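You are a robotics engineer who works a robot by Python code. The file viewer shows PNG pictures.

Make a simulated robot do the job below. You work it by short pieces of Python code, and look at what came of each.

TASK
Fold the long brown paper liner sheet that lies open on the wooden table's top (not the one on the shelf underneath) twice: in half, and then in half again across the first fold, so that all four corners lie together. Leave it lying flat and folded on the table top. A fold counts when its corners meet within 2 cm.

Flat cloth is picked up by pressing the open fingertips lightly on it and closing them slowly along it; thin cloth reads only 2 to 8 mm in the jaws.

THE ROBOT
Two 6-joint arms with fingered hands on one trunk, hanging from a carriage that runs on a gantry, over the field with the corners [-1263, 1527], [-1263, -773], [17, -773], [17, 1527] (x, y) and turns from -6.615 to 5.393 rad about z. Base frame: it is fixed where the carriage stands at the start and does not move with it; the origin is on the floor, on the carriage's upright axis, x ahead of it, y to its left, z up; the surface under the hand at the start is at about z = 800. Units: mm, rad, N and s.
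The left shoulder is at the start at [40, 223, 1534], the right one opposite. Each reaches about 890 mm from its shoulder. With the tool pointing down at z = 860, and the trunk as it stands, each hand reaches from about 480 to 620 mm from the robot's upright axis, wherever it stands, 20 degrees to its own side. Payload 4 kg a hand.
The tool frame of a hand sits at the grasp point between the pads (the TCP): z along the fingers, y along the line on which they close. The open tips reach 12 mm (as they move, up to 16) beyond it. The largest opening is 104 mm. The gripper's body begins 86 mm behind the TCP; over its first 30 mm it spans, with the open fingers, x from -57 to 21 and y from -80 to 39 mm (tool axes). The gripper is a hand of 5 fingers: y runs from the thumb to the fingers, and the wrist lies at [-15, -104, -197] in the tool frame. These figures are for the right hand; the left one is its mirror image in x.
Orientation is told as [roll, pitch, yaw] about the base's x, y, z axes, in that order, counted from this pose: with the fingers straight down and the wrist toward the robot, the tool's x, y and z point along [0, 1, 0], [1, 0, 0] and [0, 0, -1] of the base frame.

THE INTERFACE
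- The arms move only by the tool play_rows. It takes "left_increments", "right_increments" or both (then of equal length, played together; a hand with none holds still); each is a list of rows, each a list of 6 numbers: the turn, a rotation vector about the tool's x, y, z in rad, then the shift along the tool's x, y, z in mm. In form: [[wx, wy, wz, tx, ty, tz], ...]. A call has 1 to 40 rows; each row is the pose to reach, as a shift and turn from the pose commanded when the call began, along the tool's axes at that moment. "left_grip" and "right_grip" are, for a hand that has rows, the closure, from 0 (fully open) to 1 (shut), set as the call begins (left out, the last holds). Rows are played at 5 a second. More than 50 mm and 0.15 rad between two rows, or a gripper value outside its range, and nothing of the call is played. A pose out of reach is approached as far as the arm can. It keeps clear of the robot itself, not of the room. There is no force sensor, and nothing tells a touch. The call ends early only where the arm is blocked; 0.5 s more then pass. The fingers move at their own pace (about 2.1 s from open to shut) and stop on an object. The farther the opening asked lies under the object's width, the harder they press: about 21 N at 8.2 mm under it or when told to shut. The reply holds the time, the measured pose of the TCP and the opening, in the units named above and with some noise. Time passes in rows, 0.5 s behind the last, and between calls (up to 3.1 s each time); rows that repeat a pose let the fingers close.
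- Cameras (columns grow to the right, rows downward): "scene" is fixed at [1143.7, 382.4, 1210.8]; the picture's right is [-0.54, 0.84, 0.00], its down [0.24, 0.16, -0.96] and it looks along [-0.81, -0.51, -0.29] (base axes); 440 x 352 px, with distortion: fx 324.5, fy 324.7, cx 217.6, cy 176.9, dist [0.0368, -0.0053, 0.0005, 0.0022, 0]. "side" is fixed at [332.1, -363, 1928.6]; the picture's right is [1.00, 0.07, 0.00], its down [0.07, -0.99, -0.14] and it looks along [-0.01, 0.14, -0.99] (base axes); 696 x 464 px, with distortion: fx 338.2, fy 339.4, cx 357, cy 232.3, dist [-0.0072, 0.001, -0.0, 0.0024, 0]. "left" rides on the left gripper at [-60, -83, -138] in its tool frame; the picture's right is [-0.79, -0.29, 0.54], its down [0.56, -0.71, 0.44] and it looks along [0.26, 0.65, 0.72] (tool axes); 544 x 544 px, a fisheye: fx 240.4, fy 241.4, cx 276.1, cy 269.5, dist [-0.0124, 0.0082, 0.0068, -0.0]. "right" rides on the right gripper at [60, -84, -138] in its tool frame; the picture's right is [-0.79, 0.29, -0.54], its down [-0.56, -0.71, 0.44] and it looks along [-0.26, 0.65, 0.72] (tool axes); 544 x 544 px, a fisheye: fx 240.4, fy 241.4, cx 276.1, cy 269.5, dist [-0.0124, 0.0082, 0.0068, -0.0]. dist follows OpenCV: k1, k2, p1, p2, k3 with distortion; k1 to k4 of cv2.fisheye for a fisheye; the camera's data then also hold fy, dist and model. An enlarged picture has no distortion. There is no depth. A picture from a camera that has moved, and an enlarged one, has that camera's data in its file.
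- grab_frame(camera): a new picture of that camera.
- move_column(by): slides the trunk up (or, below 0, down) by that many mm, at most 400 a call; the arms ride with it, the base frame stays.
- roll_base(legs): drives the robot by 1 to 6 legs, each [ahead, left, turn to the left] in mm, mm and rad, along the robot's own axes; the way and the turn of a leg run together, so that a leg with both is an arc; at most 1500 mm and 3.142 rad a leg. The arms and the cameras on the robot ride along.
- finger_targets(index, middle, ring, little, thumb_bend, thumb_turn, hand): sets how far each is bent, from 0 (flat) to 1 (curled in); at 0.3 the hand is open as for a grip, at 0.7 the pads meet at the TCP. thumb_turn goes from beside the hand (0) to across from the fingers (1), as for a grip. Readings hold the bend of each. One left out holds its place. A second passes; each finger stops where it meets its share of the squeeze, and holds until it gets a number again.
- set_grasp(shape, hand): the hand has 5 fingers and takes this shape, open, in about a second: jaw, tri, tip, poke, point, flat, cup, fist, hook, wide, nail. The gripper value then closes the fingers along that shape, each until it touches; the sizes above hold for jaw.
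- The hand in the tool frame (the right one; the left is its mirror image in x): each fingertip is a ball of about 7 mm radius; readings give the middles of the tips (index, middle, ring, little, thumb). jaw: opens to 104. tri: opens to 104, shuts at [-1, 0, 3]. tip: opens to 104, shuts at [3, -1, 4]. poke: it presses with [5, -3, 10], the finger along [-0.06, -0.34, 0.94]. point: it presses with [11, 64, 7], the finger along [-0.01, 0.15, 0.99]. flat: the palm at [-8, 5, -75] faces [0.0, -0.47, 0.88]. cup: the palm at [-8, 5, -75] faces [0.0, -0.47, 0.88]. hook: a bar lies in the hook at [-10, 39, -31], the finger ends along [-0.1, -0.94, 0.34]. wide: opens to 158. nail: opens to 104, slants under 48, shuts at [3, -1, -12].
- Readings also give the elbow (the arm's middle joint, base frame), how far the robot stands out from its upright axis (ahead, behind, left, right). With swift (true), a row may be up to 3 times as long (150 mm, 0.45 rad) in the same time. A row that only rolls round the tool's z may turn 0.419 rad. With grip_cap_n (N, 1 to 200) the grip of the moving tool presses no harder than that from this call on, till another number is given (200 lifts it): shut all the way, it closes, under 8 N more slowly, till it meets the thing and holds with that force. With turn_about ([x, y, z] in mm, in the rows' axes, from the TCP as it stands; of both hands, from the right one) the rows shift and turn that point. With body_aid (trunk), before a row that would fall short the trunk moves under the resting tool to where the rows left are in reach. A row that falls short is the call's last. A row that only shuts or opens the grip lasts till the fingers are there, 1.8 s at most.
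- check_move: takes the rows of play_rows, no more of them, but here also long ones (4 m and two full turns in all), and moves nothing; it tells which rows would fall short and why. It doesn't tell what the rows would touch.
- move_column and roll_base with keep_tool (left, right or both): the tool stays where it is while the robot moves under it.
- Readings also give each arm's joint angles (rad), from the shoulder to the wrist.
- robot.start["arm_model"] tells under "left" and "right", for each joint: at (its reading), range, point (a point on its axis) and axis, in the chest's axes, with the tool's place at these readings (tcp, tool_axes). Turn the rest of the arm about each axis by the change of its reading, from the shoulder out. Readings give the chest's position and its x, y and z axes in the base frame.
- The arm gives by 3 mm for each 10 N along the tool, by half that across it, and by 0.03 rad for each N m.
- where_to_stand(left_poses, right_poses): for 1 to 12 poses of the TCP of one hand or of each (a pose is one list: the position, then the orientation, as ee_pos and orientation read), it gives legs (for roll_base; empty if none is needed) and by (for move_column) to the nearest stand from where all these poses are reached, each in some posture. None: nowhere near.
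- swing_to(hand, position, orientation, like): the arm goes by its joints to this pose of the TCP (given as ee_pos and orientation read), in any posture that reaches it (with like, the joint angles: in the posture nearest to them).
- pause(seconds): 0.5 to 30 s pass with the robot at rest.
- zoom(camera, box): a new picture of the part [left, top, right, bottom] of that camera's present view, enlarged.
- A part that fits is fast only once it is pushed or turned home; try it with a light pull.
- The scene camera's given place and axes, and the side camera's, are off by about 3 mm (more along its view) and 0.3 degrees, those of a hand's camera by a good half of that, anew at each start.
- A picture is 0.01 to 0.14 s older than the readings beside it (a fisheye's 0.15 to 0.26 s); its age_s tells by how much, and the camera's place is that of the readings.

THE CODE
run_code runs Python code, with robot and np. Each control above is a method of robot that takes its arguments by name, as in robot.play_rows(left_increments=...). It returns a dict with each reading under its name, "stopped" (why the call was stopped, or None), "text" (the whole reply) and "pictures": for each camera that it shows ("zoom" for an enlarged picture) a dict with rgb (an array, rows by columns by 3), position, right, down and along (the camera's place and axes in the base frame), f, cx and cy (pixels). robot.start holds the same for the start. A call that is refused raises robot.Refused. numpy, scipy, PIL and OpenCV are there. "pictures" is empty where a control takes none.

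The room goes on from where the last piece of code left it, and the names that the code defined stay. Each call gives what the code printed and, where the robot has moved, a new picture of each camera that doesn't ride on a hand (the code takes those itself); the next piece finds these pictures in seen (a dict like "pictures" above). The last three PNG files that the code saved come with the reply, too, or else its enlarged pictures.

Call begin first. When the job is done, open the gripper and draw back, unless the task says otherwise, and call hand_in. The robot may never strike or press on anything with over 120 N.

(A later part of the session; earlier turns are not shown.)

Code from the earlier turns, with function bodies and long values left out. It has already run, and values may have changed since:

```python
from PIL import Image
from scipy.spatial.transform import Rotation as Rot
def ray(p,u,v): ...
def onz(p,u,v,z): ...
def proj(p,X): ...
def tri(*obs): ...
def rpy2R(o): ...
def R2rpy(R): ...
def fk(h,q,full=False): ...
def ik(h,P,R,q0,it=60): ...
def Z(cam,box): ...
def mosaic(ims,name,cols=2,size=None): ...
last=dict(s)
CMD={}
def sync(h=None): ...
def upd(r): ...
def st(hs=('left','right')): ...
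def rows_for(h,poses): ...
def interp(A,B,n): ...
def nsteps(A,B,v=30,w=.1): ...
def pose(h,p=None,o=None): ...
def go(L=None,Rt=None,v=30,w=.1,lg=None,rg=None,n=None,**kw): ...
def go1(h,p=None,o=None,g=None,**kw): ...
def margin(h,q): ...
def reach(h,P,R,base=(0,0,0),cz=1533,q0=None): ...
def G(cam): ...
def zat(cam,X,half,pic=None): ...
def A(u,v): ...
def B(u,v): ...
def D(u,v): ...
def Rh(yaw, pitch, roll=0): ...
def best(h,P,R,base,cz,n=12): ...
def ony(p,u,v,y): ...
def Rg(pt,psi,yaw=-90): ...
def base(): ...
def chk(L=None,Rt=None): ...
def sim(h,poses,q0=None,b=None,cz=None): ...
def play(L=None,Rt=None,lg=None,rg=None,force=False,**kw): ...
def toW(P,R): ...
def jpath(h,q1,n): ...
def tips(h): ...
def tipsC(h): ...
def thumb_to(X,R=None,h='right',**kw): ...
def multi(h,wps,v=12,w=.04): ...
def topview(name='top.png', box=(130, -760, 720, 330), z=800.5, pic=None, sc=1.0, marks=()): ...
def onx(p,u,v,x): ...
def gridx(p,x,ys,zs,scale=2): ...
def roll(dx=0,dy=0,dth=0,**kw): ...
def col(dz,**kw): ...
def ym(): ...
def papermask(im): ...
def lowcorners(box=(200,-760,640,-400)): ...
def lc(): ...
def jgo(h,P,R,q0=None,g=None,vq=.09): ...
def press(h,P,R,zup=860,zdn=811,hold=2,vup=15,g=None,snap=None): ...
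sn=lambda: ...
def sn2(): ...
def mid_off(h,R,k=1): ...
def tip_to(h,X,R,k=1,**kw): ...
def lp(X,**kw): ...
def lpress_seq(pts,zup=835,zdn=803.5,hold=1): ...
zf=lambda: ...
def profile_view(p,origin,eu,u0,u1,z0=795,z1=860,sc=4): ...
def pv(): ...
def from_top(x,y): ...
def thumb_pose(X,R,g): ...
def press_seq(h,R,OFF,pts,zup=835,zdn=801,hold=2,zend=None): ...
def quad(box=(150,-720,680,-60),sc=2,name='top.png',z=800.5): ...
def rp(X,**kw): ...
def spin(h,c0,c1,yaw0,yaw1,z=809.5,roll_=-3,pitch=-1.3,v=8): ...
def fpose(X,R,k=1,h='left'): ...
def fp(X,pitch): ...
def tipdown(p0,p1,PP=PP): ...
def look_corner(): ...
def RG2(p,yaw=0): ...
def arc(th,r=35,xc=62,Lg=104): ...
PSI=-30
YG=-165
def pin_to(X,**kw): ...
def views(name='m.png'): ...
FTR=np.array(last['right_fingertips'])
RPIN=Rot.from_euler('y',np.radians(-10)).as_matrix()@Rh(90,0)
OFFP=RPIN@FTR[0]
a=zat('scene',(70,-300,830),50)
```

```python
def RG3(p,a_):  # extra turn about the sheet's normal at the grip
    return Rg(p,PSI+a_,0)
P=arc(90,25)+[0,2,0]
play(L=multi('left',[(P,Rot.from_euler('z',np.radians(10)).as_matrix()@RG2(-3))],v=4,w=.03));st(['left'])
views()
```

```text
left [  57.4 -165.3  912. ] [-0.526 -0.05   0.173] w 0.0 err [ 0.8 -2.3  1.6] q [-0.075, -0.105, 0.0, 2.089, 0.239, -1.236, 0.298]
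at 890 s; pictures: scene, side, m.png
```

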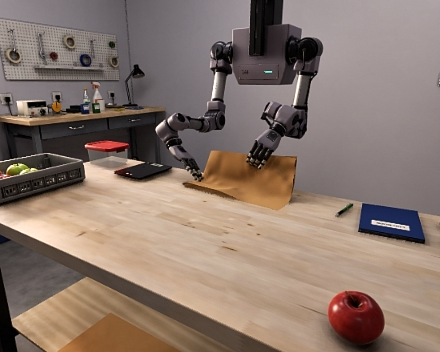

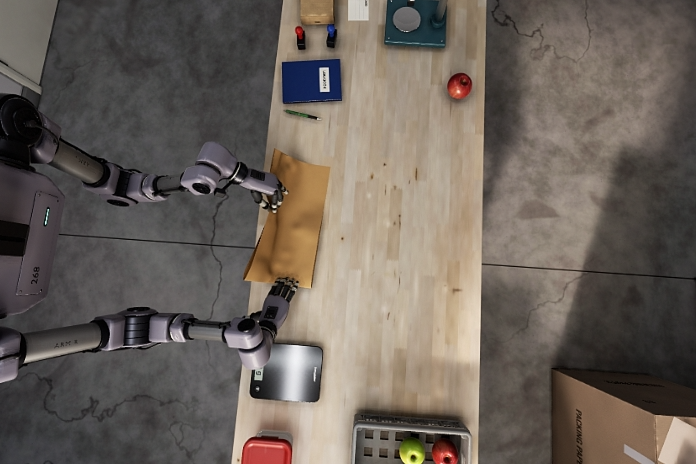

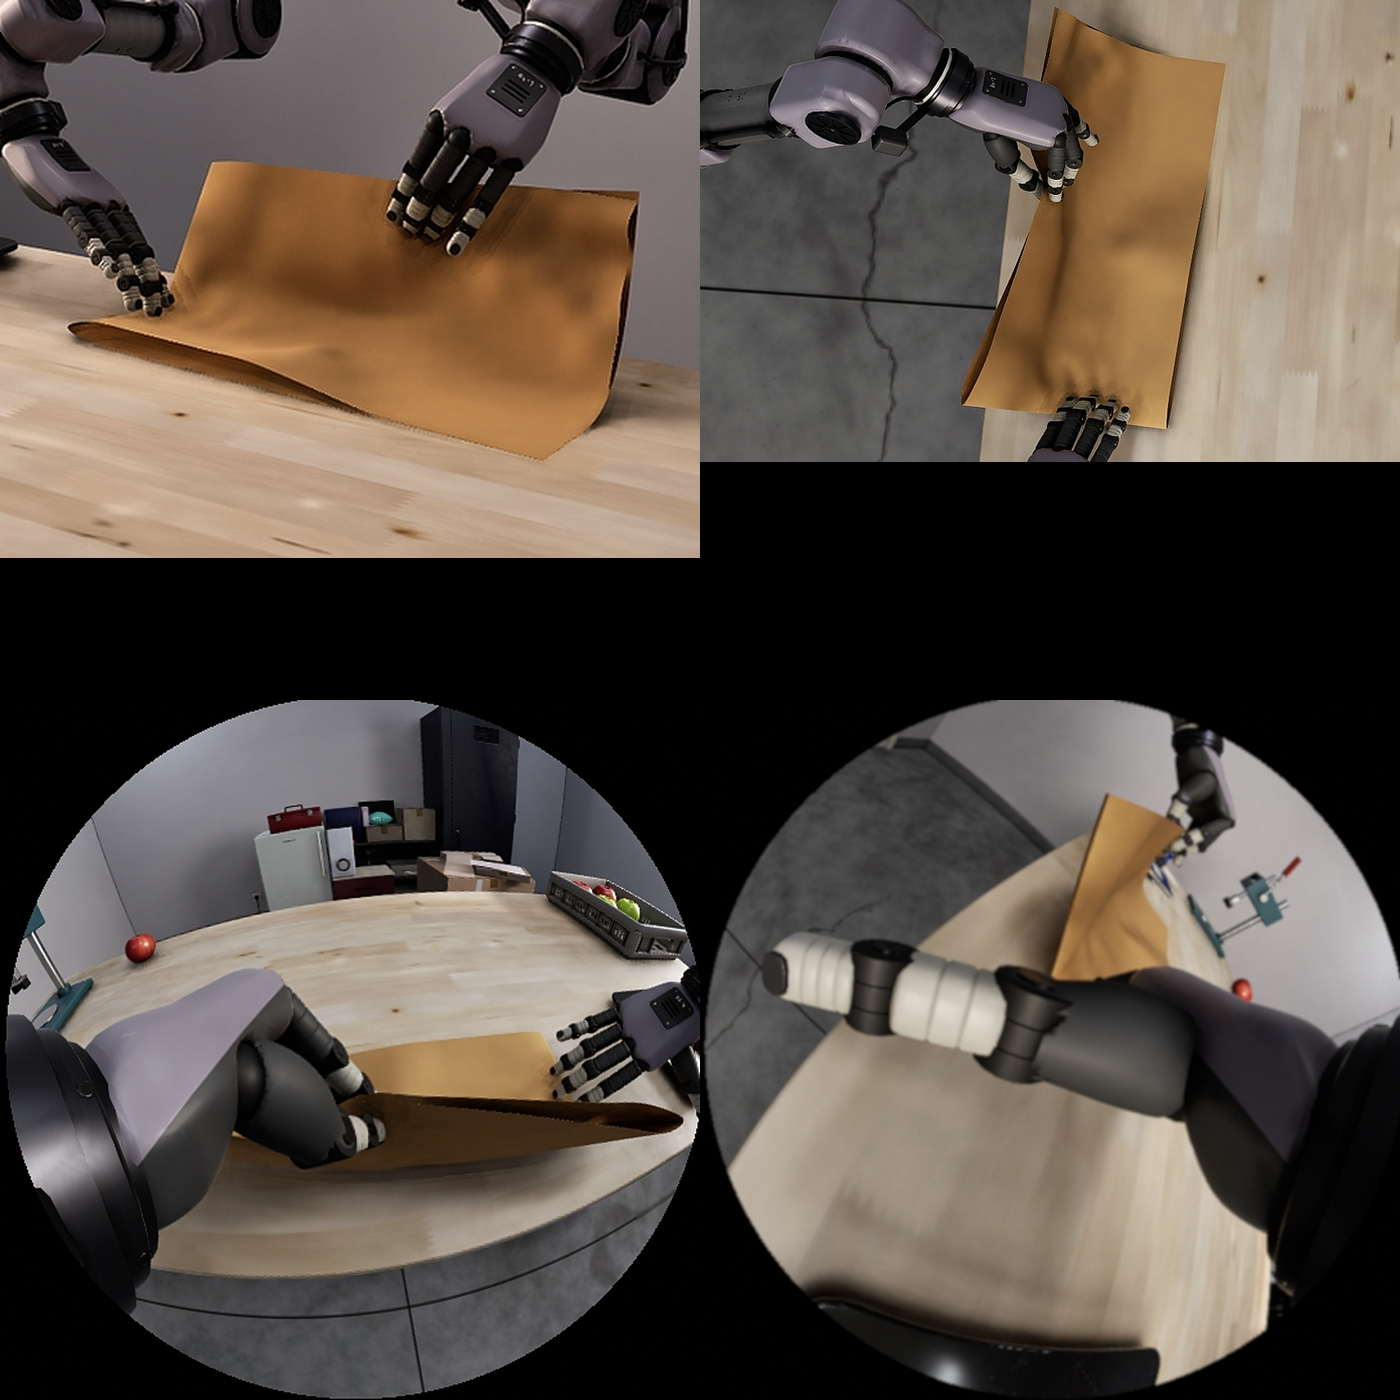

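```python
Rz=lambda a_: Rot.from_euler('z',np.radians(a_)).as_matrix()
P=np.array([98,YG+1,905.])
play(L=multi('left',[(P,Rz(12)@RG2(25))],v=4,w=.035));st(['left'])
views()
```

```text
left [  99.6 -165.1  905.4] [-0.526  0.437  0.205] w 0.0 err [ 1.6 -1.1  0.4] q [0.29, -0.03, 0.0, 1.744, 0.321, -1.674, 0.571]
at 893 s; pictures: scene, side, m.png
```

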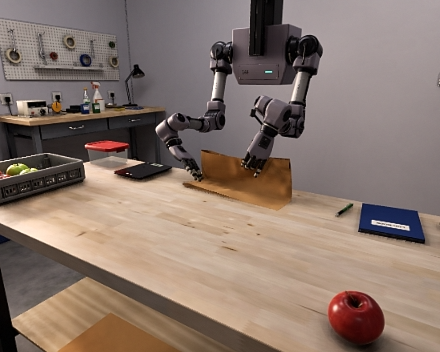

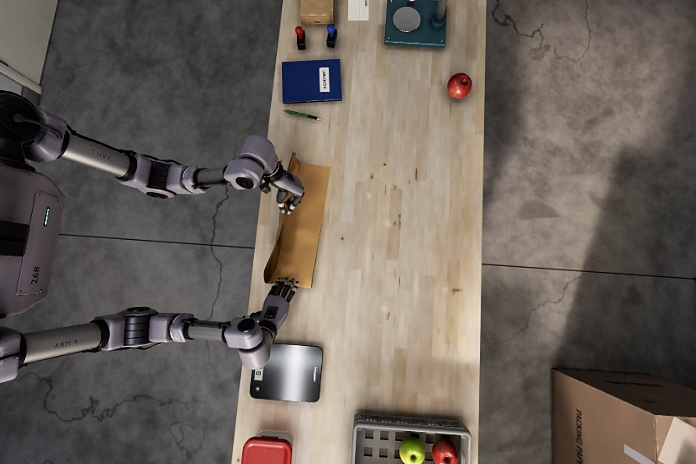

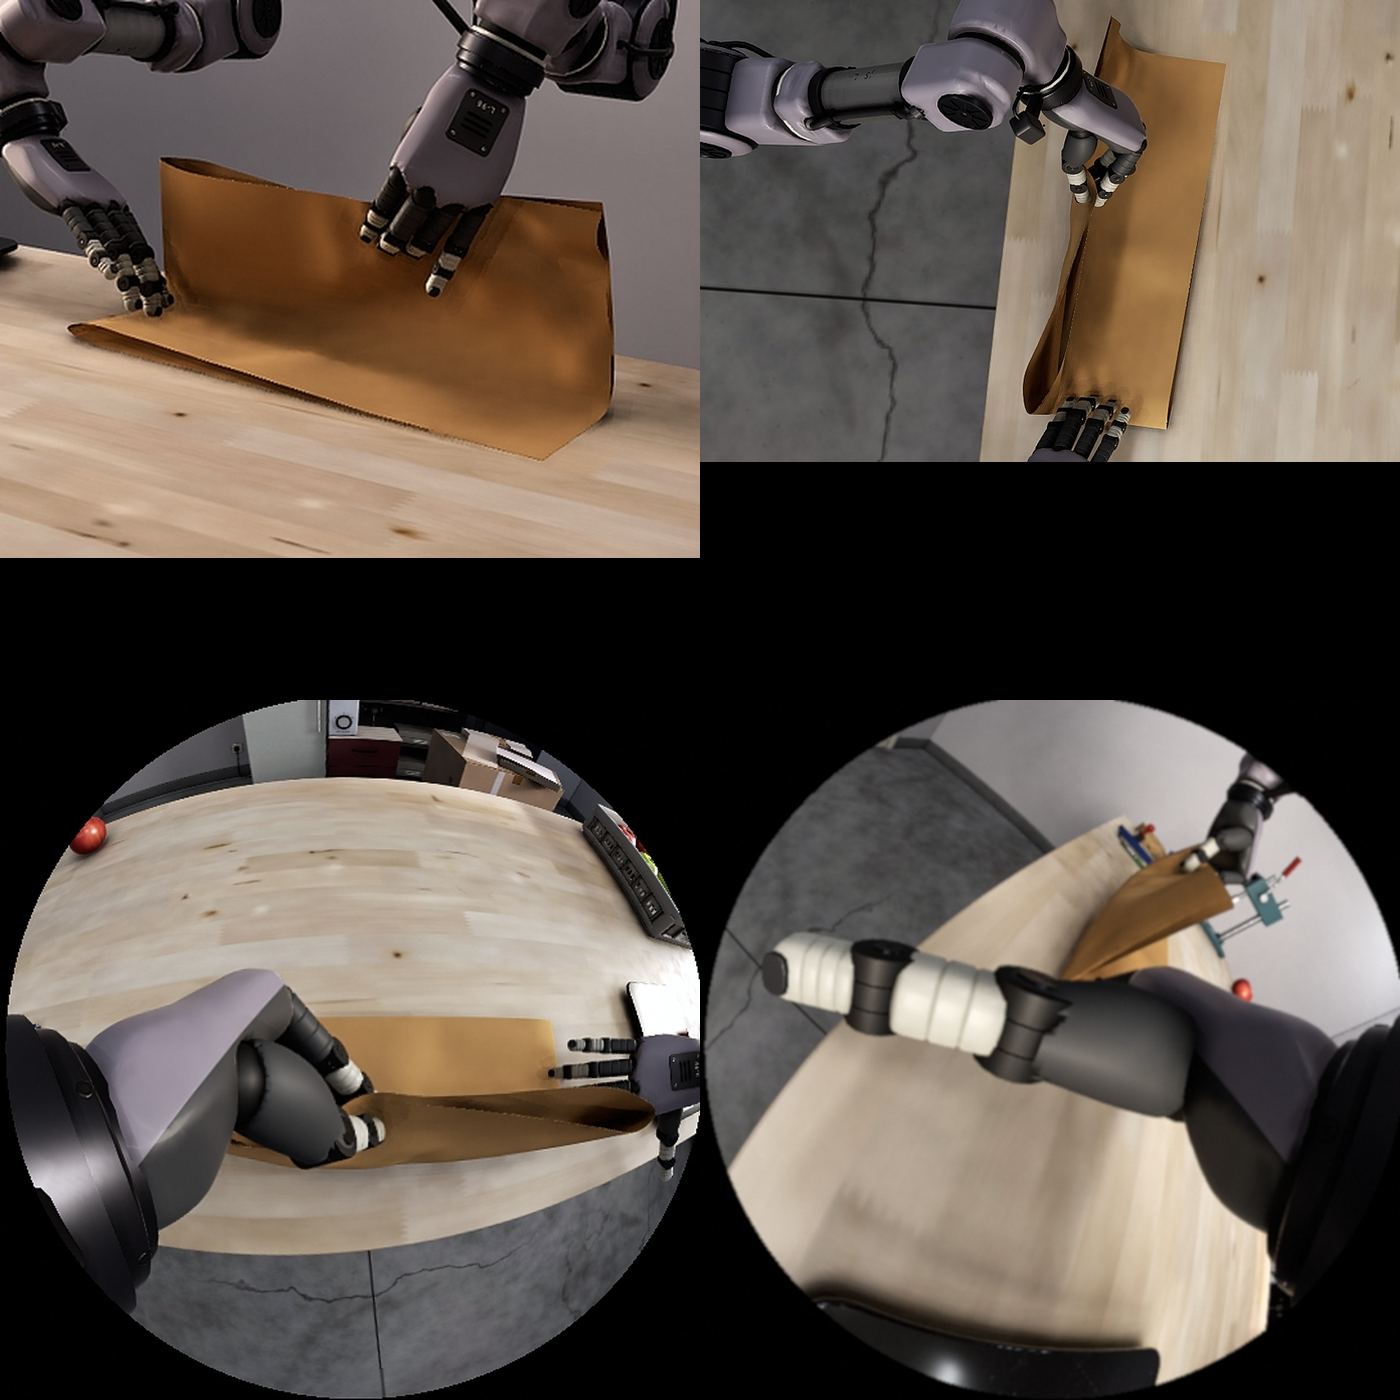

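```python
PINC=CMD['right']
for xb,yb,cz in [(-413,-336,1328),(-300,-320,1400),(-250,-320,1440),(-200,-320,1470)]:
    print(xb,yb,cz,'pin',reach('right',*PINC,(xb,yb,0),cz,last['right_joint angles'])[0].round(2))
    for P,R in [CMD['left'],((140,YG,890),Rz(8)@RG2(50)),((178,YG,860),Rz(0)@RG2(68)),((180,YG,835),Rz(-3)@RG2(62))]:
        q,e=reach('left',P,R,(xb,yb,0),cz,last['left_joint angles']);print('    ',q.round(2),round(e,3))
```

```text
-413 -336 1328 pin [ 0.29 -0.11  0.    1.46  0.54 -1.56 -1.56]
     [ 0.28 -0.02  0.    1.76  0.33 -1.67  0.58] 0.0
     [ 0.69  0.02  0.    1.05  0.46 -1.81  0.59] 0.001
     [ 1.1   0.    0.    0.14  0.38 -1.68  0.38] 0.253
     [ 1.08 -0.01  0.    0.14  0.36 -1.58  0.3 ] 0.243
-300 -320 1400 pin [-0.03 -0.08  0.    1.63  0.57 -1.45 -1.67]
     [-0.08 -0.09  0.    1.96  0.27 -1.53  0.5 ] 0.0
     [ 0.29 -0.01  0.    1.45  0.43 -1.81  0.6 ] 0.0
     [ 0.91 -0.02  0.    0.19  0.4  -1.56  0.35] 0.042
     [ 0.9  -0.03  0.    0.17  0.38 -1.44  0.26] 0.042
-250 -320 1440 pin [-0.15 -0.08  0.    1.61  0.59 -1.35 -1.74]
     [-0.24 -0.09  0.    1.97  0.28 -1.4   0.45] 0.0
     [ 0.14 -0.02  0.    1.52  0.42 -1.74  0.56] 0.0
     [ 0.66 -0.02  0.    0.53  0.4  -1.64  0.39] 0.0
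     [ 0.65 -0.03  0.    0.48  0.38 -1.51  0.29] 0.001
-200 -320 1470 pin [-0.25 -0.07  0.    1.61  0.61 -1.26 -1.82]
     [-0.38 -0.09  0.    1.98  0.29 -1.28  0.4 ] 0.0
     [ 0.01 -0.02  0.    1.58  0.41 -1.67  0.53] 0.0
     [ 0.45 -0.02  0.    0.79  0.4  -1.69  0.4 ] 0.0
     [ 0.44 -0.03  0.    0.74  0.37 -1.56  0.3 ] 0.0
at 893 s; pictures: none, as the robot has not moved
```

```python
LC=CMD['left']
def restore(): go(L=LC,Rt=PINC,n=2)
col(60,keep_tool='both');st();restore()
roll(110,5,keep_tool='both');st();restore()
col(70,keep_tool='both');st();restore()
roll(110,5,keep_tool='both');st();restore()
st();print(base());print(tips('right').round(1))
views()
```

```text
left [  99.2 -164.2  905. ] [-0.525  0.437  0.204] w 0.0 err [0. 0. 0.] q [0.251, -0.028, 0.0, 1.6, 0.323, -1.503, 0.511]
right [  88.7 -460.   799.7] [-0.176 -0.014  1.57 ] w 157.8 err [0. 0. 0.] q [0.304, -0.079, 0.0, 1.255, 0.593, -1.401, -1.66]
left [  94.5 -164.   906.6] [-0.522  0.437  0.213] w 0.0 err [0. 0. 0.] q [-0.066, -0.063, 0.0, 1.986, 0.288, -1.571, 0.517]
right [  87.2 -460.   800.8] [-0.177 -0.01   1.569] w 158.2 err [0. 0. 0.] q [-0.033, -0.096, 0.0, 1.67, 0.562, -1.484, -1.635]
left [  97.8 -163.6  903.9] [-0.522  0.437  0.213] w 0.0 err [0. 0. 0.] q [-0.072, -0.049, 0.0, 1.766, 0.309, -1.354, 0.456]
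right [  89.4 -460.4  800. ] [-0.176 -0.019  1.572] w 158.1 err [0. 0. 0.] q [0.028, -0.072, 0.0, 1.384, 0.62, -1.295, -1.763]
left [  97.8 -166.2  907.1] [-0.522  0.437  0.206] w 0.0 err [0. 0. 0.] q [-0.389, -0.086, 0.0, 2.04, 0.291, -1.326, 0.401]
right [  90.9 -458.5  799.6] [-0.173 -0.008  1.573] w 158.2 err [0. 0. 0.] q [-0.284, -0.086, 0.0, 1.682, 0.604, -1.299, -1.787]
left [  97.6 -162.3  903.9] [-0.525  0.437  0.206] w 0.0 err [-0.4  1.7 -1.1] q [-0.389, -0.075, 0.0, 2.035, 0.302, -1.319, 0.405]
right [  88.6 -458.9  800.4] [-0.18  -0.016  1.566] w 158.1 err [-0.3  0.9  2.2] q [-0.293, -0.084, 0.0, 1.691, 0.609, -1.292, -1.789]
((-197.9, -326.2, 0.004), 1455.2)
[[  74.2 -378.8  808. ]
 [  98.4 -374.7  807.7]
 [ 119.9 -379.   817.3]
 [ 140.5 -384.2  847.5]
 [ -27.7 -511.6  854.7]]
at 907 s; pictures: scene, side, m.png
```

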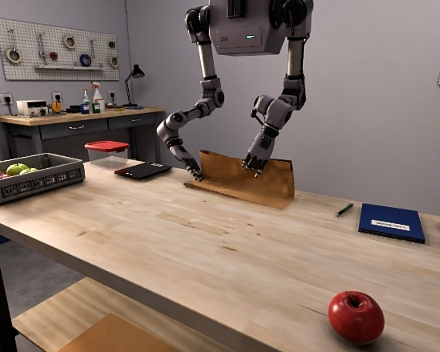

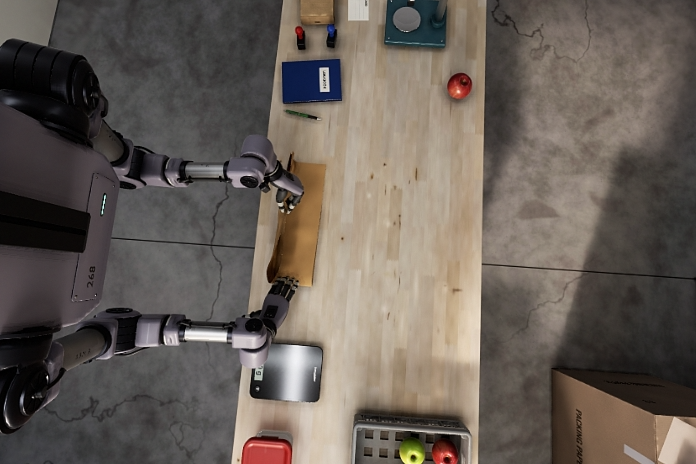

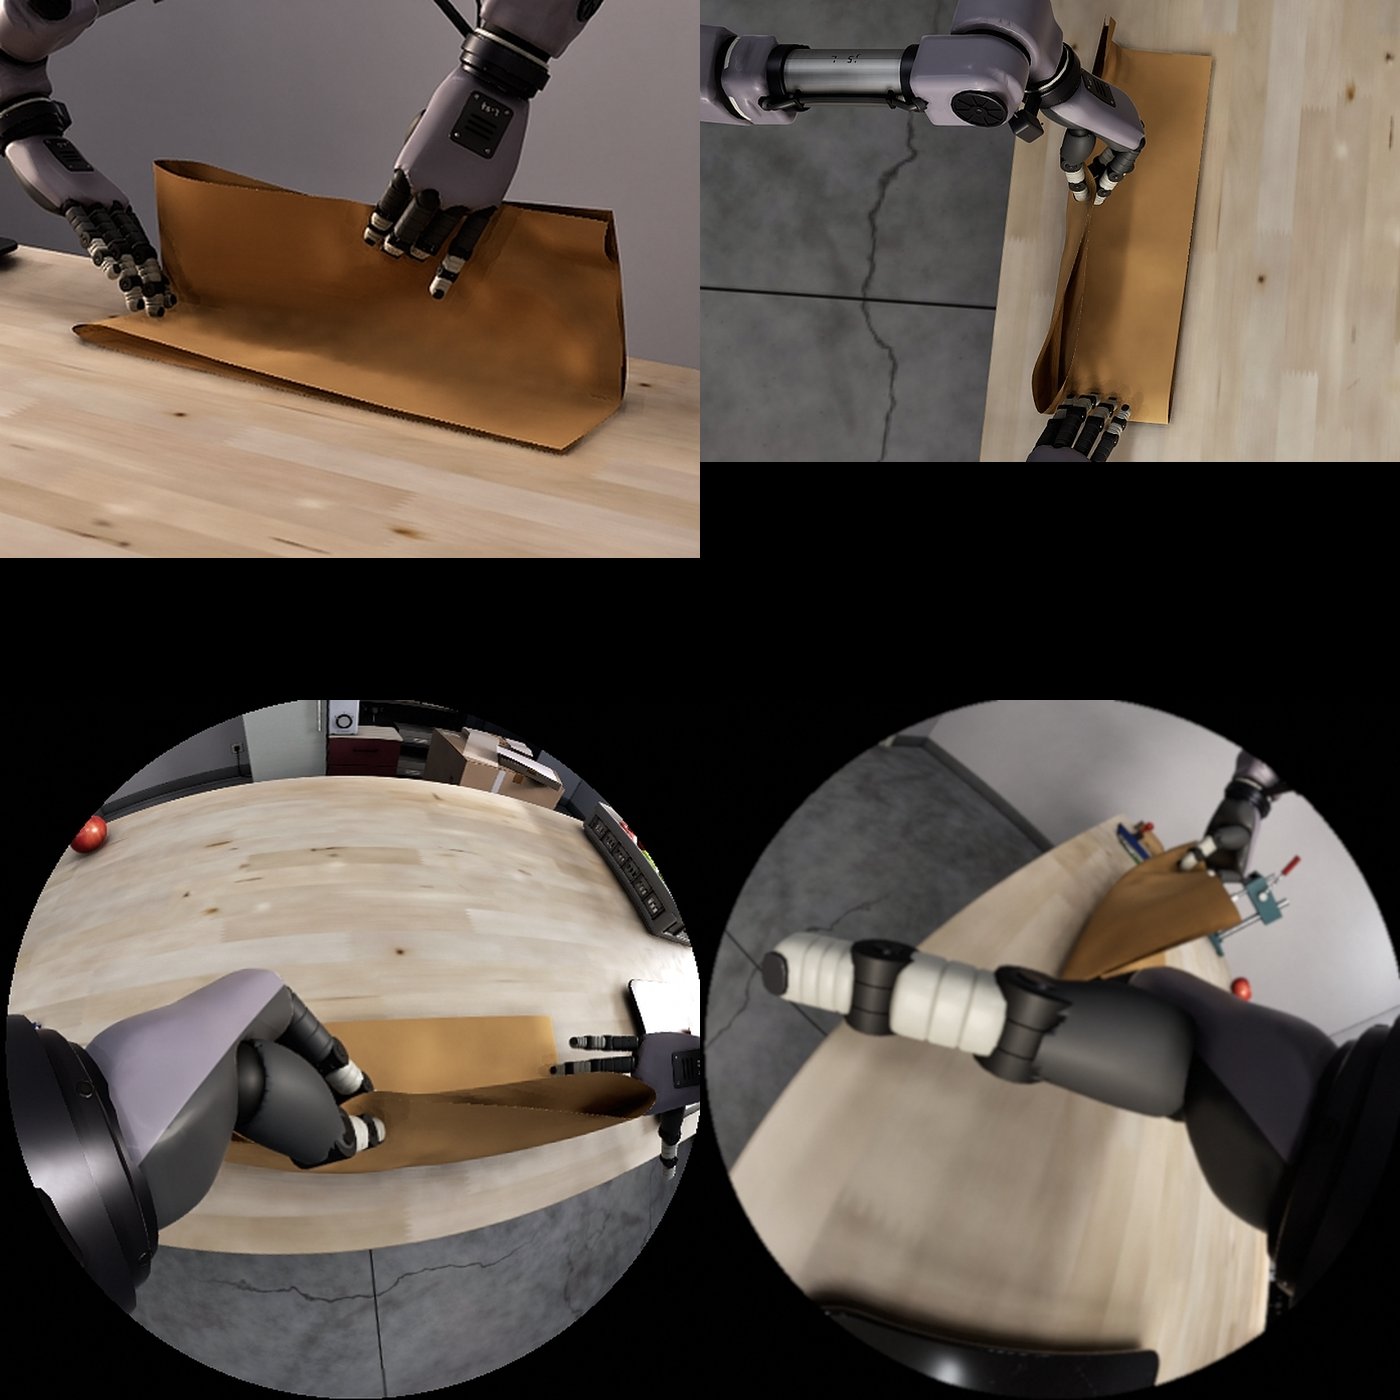

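```python
upd(robot.finger_targets(little=.64,hand='left'));print(last['left_fingertips'],last['left_gripper_width'])
play(L=multi('left',[((135,YG+1,888),Rz(6)@RG2(48))],v=4,w=.035));st(['left'])
views()
```

```text
[[-6.5, 2.9, 3.7], [10.5, 1.4, 5.1], [25.6, 0.5, -0.2], [49.0, 30.2, -9.6], [1.1, -11.5, 2.7]] 0.4
left [ 135.  -162.9  886.5] [-0.518  0.838  0.106] w 0.4 err [ 0.   1.1 -1.5] q [-0.026, -0.017, 0.0, 1.662, 0.403, -1.703, 0.494]
at 911 s; pictures: scene, side, m.png
```

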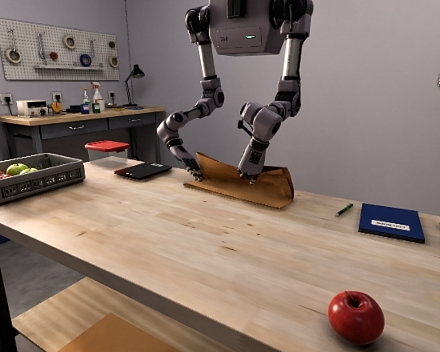

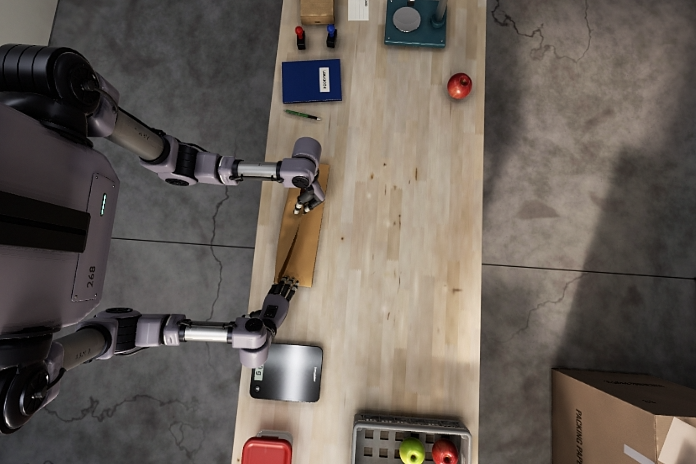

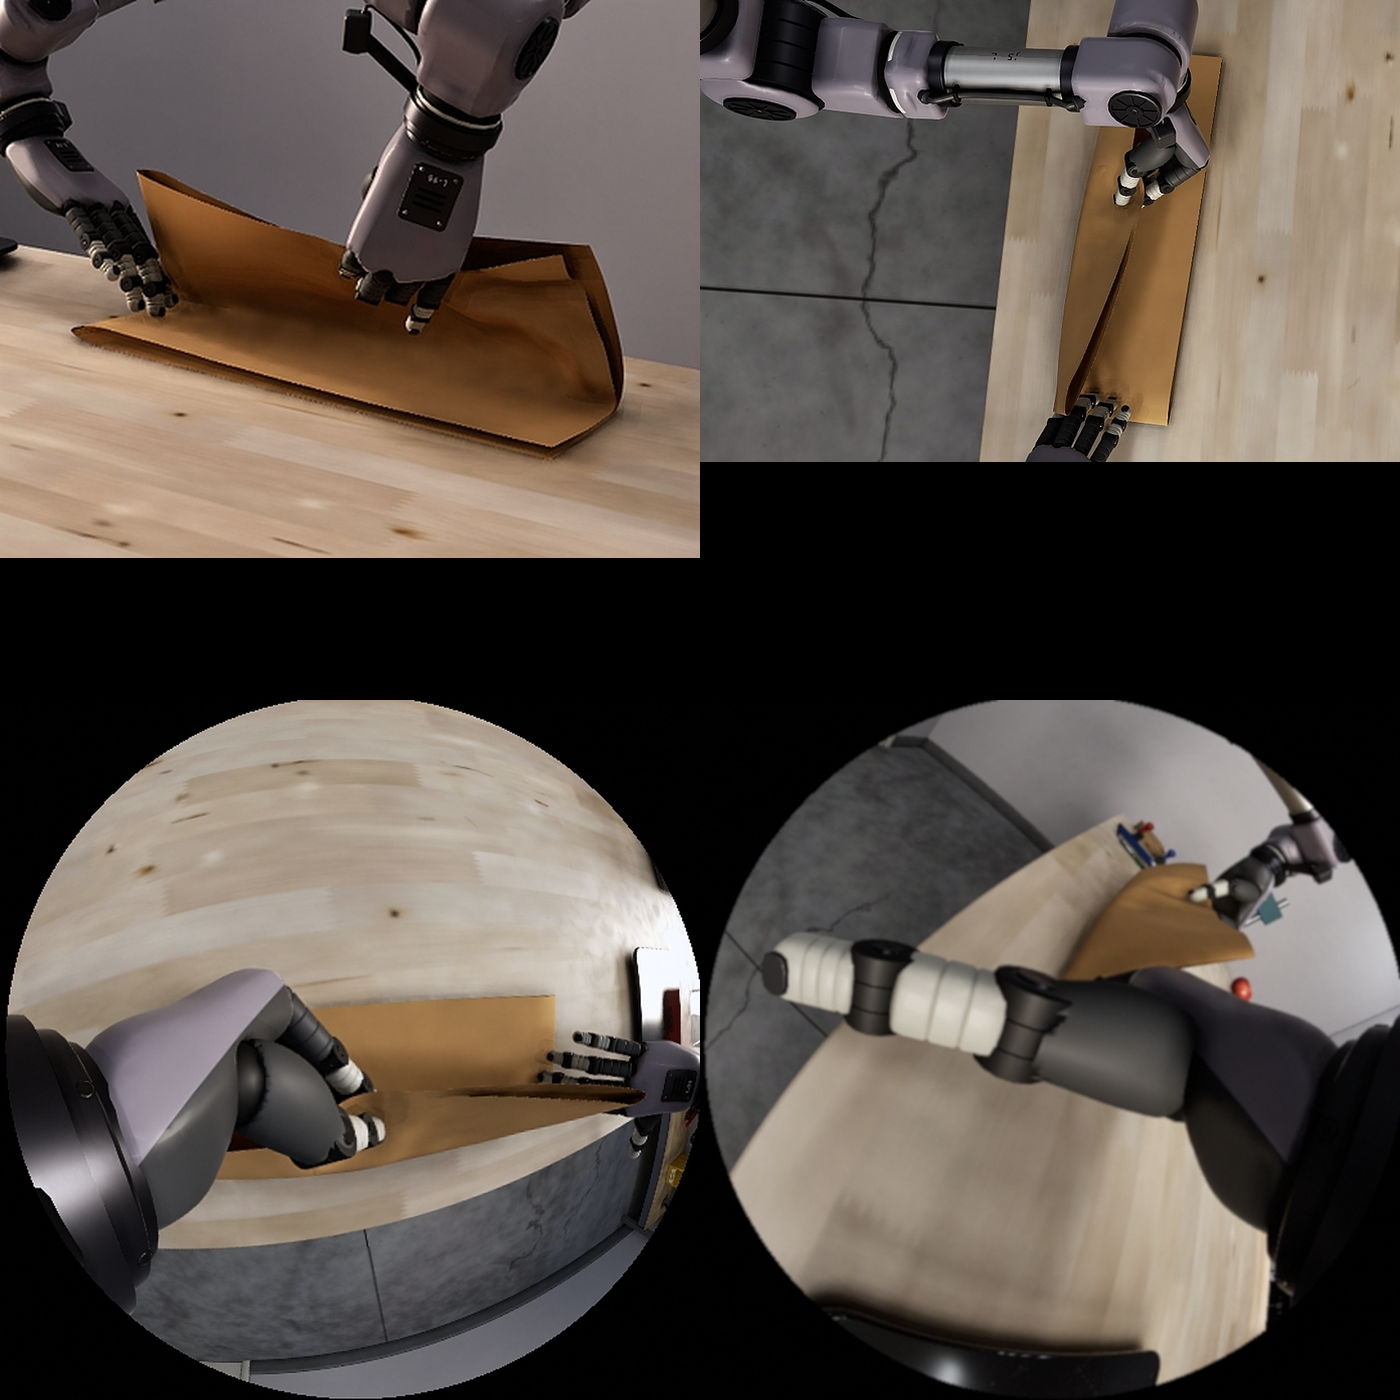

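```python
c=G('left')
mosaic([zat('scene',(130,10,845),30),zat('scene',(110,-390,850),28),zat('left',(90,-390,840),60,c),zat('side',(110,-350,840),35)],'m.png',2,size=750)
print(last['left_fingertips'])
```

```text
[[-6.5, 2.9, 3.7], [10.5, 1.4, 5.1], [25.6, 0.5, -0.2], [50.4, 34.4, -9.7], [0.0, -10.9, 3.5]]
at 911 s; pictures: m.png
```

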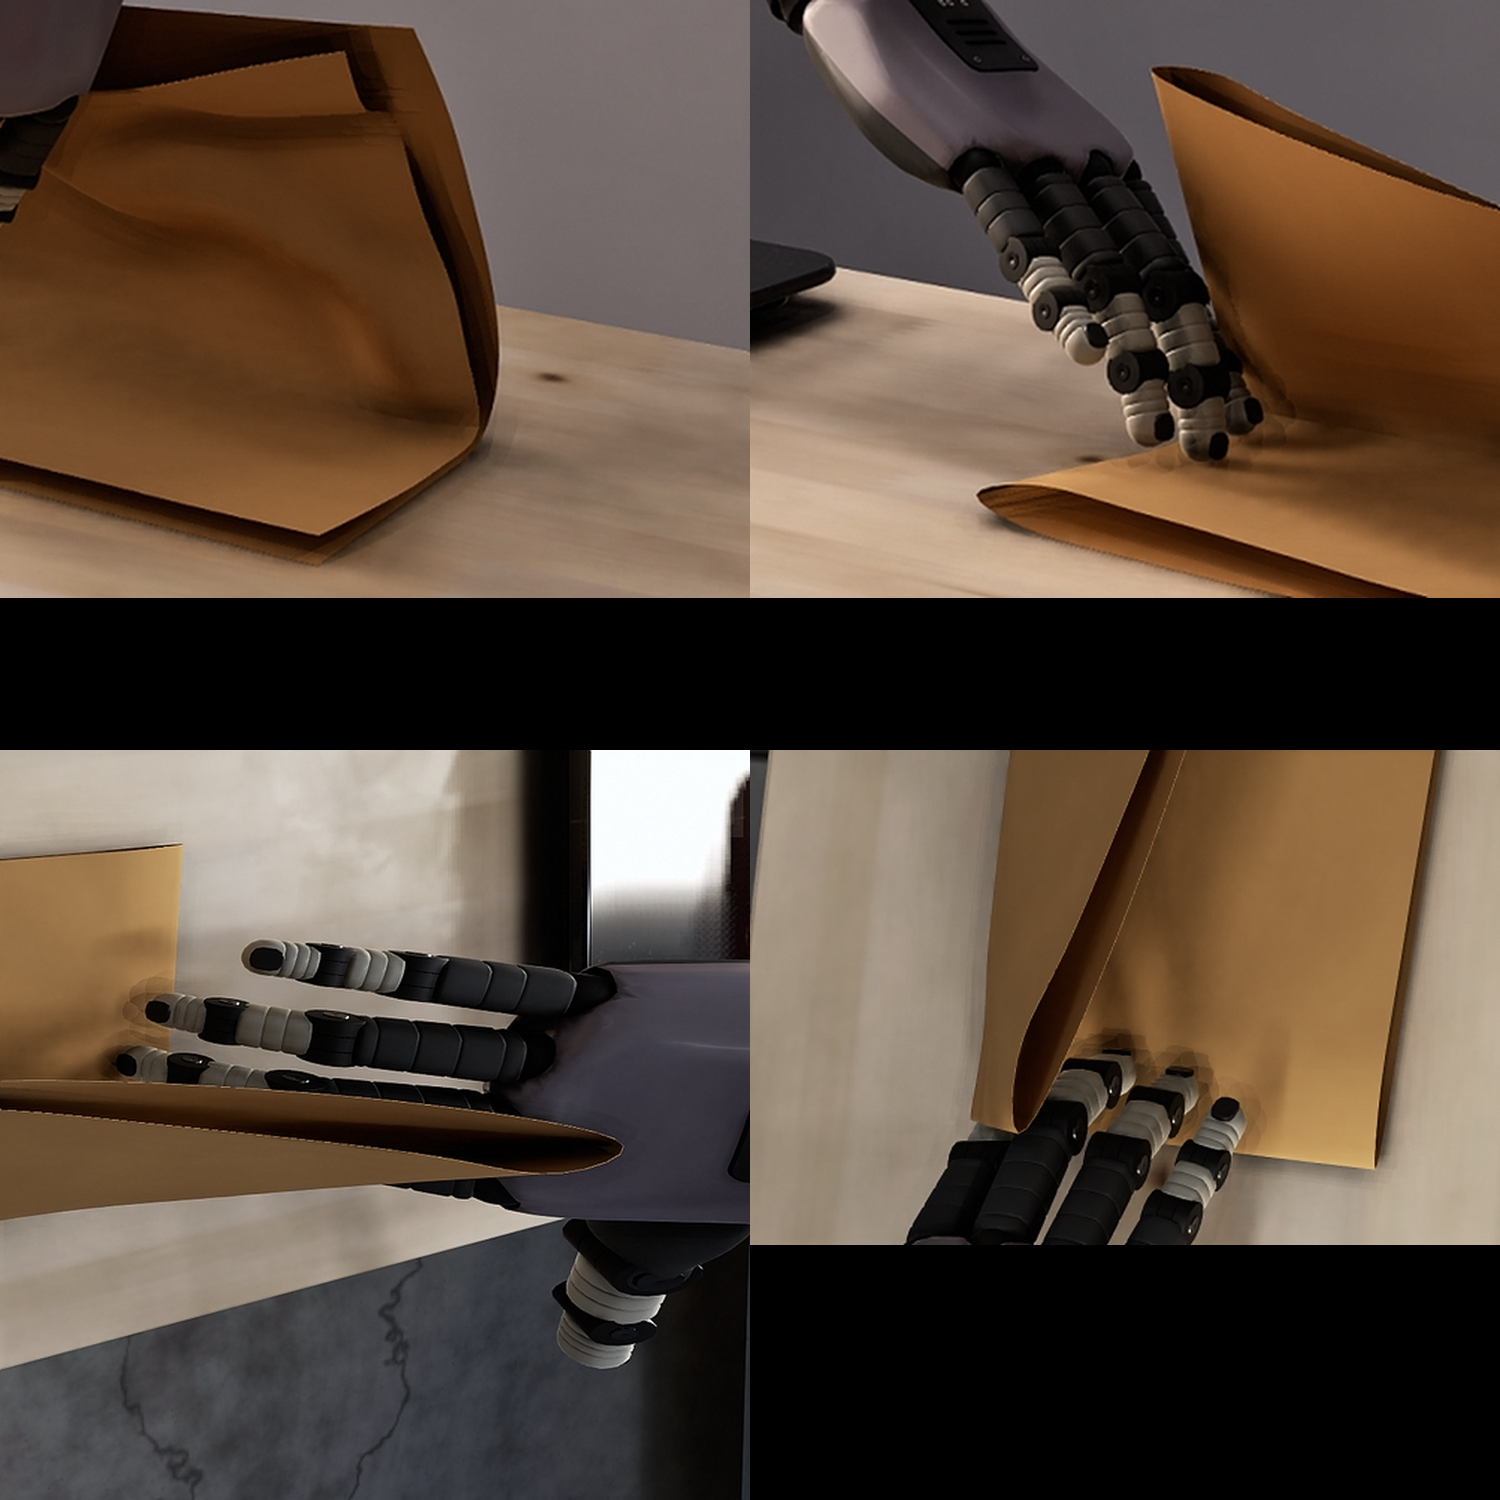

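```python
upd(robot.finger_targets(little=.8,hand='left'))
def pinpose(X): return (np.array(X,float)-OFFP,RPIN)
play(Rt=multi('right',[pinpose((78,-386,817)),pinpose((110,-398,832)),pinpose((157,-386,828)),pinpose((157,-384,815))],v=14)+interp(pinpose((157,-384,815)),pinpose((157,-384,802)),3))
print(tips('right').round(1));print(last['left_fingertips'])
views()
```

```text
[[ 157.  -378.8  807.5]
 [ 180.6 -375.4  805.5]
 [ 202.1 -379.6  817.1]
 [ 223.3 -385.4  847.5]
 [  54.8 -512.3  855.3]]
[[-6.5, 2.9, 3.7], [10.5, 1.4, 5.1], [25.6, 0.5, -0.2], [42.6, 2.3, -12.7], [0.0, -10.9, 3.5]]
at 916 s; pictures: scene, side, m.png
```

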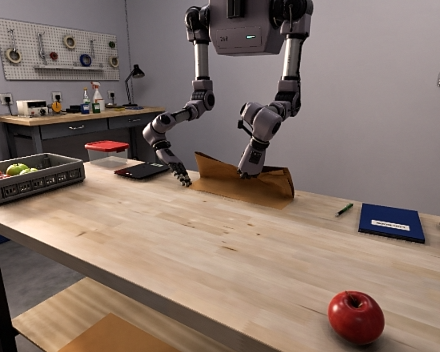

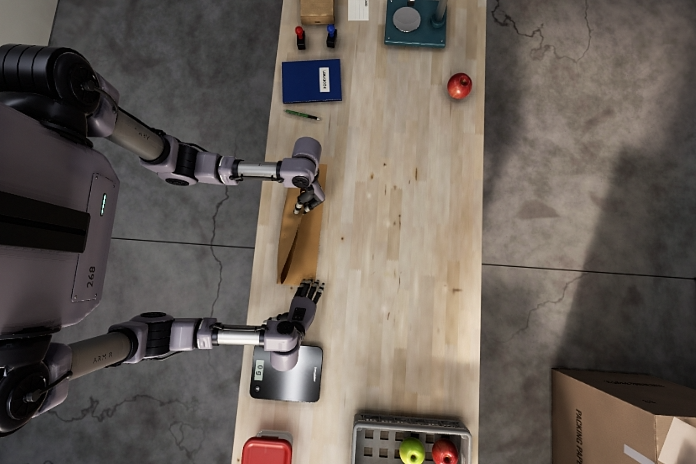

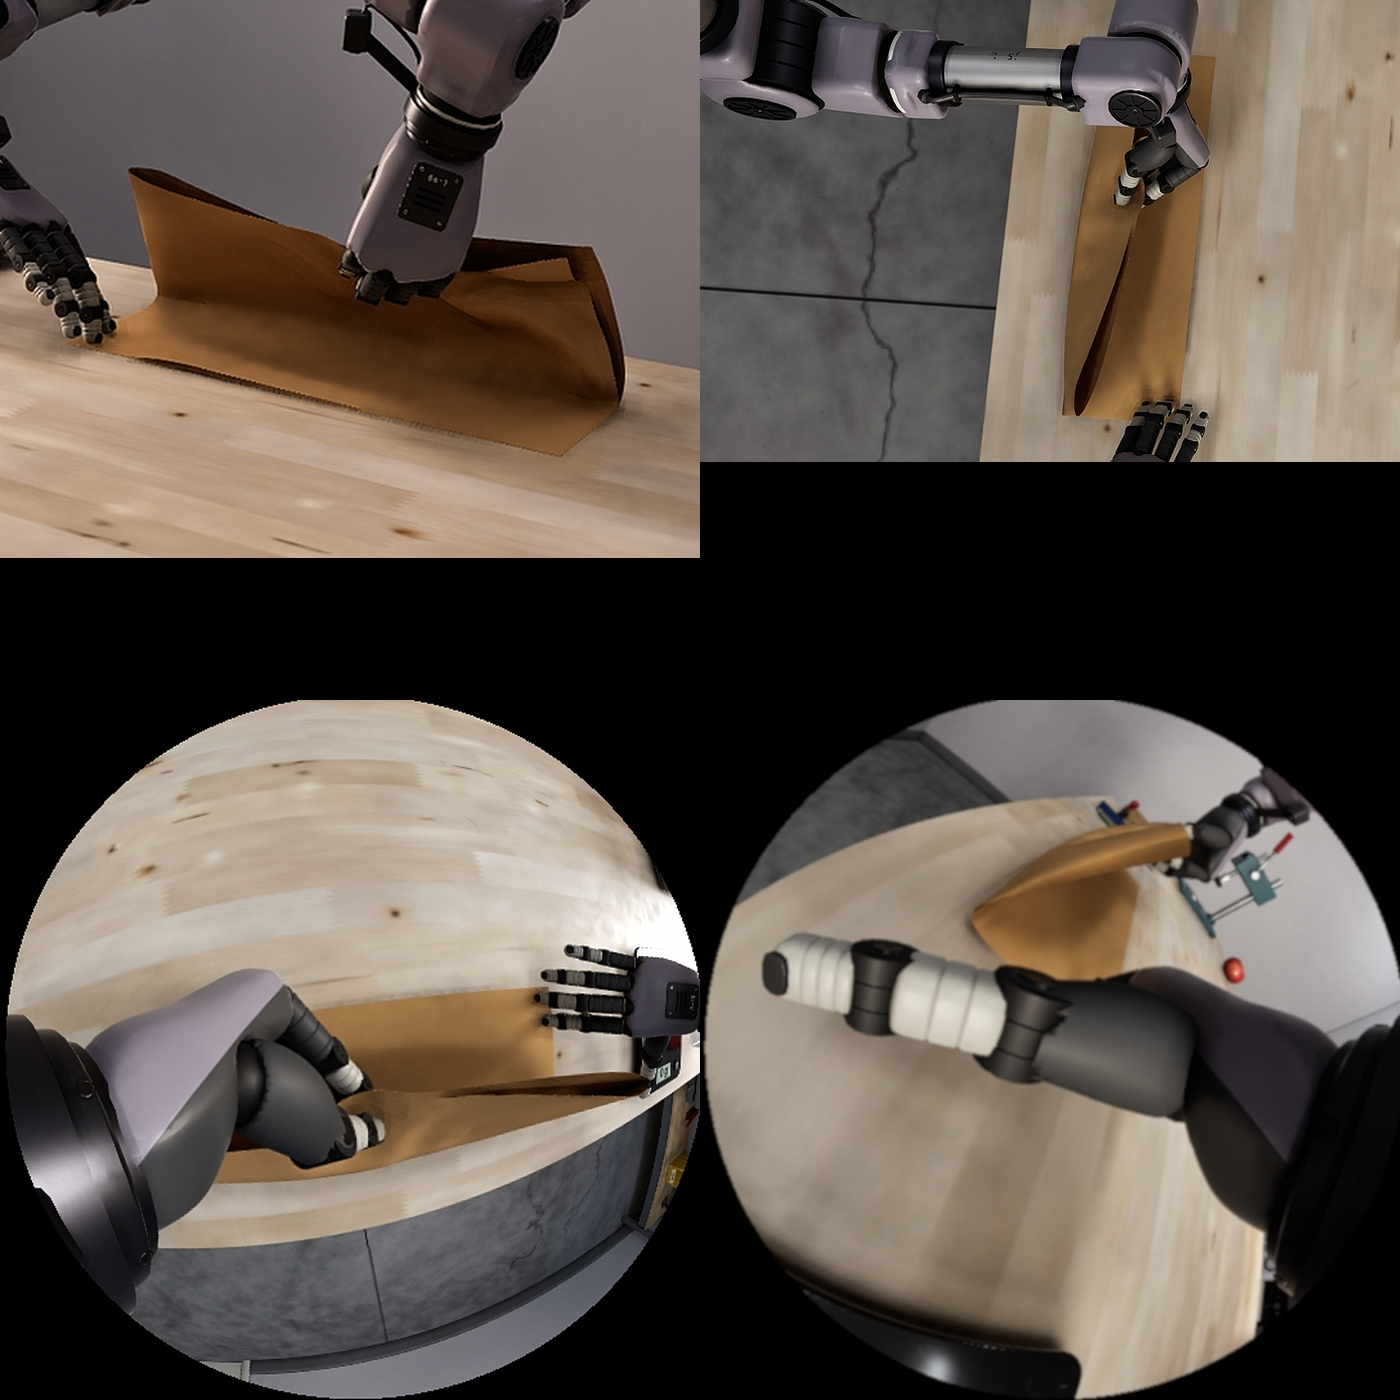

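```python
play(L=multi('left',[((158,YG+1,865),Rz(4)@RG2(62)),((170,YG+1,845),Rz(2)@RG2(68))],v=4,w=.035));st(['left'])
views()
mosaic([zat('scene',(150,10,825),30),zat('scene',(130,-380,830),28)],'a.png',2,size=750)
```

```text
left [ 169.2 -162.4  845.2] [-0.526  1.191  0.033] w 0.4 err [-0.8  1.6  0.2] q [0.387, -0.01, 0.0, 0.883, 0.422, -1.717, 0.435]
at 919 s; pictures: scene, side, m.png, a.png
```

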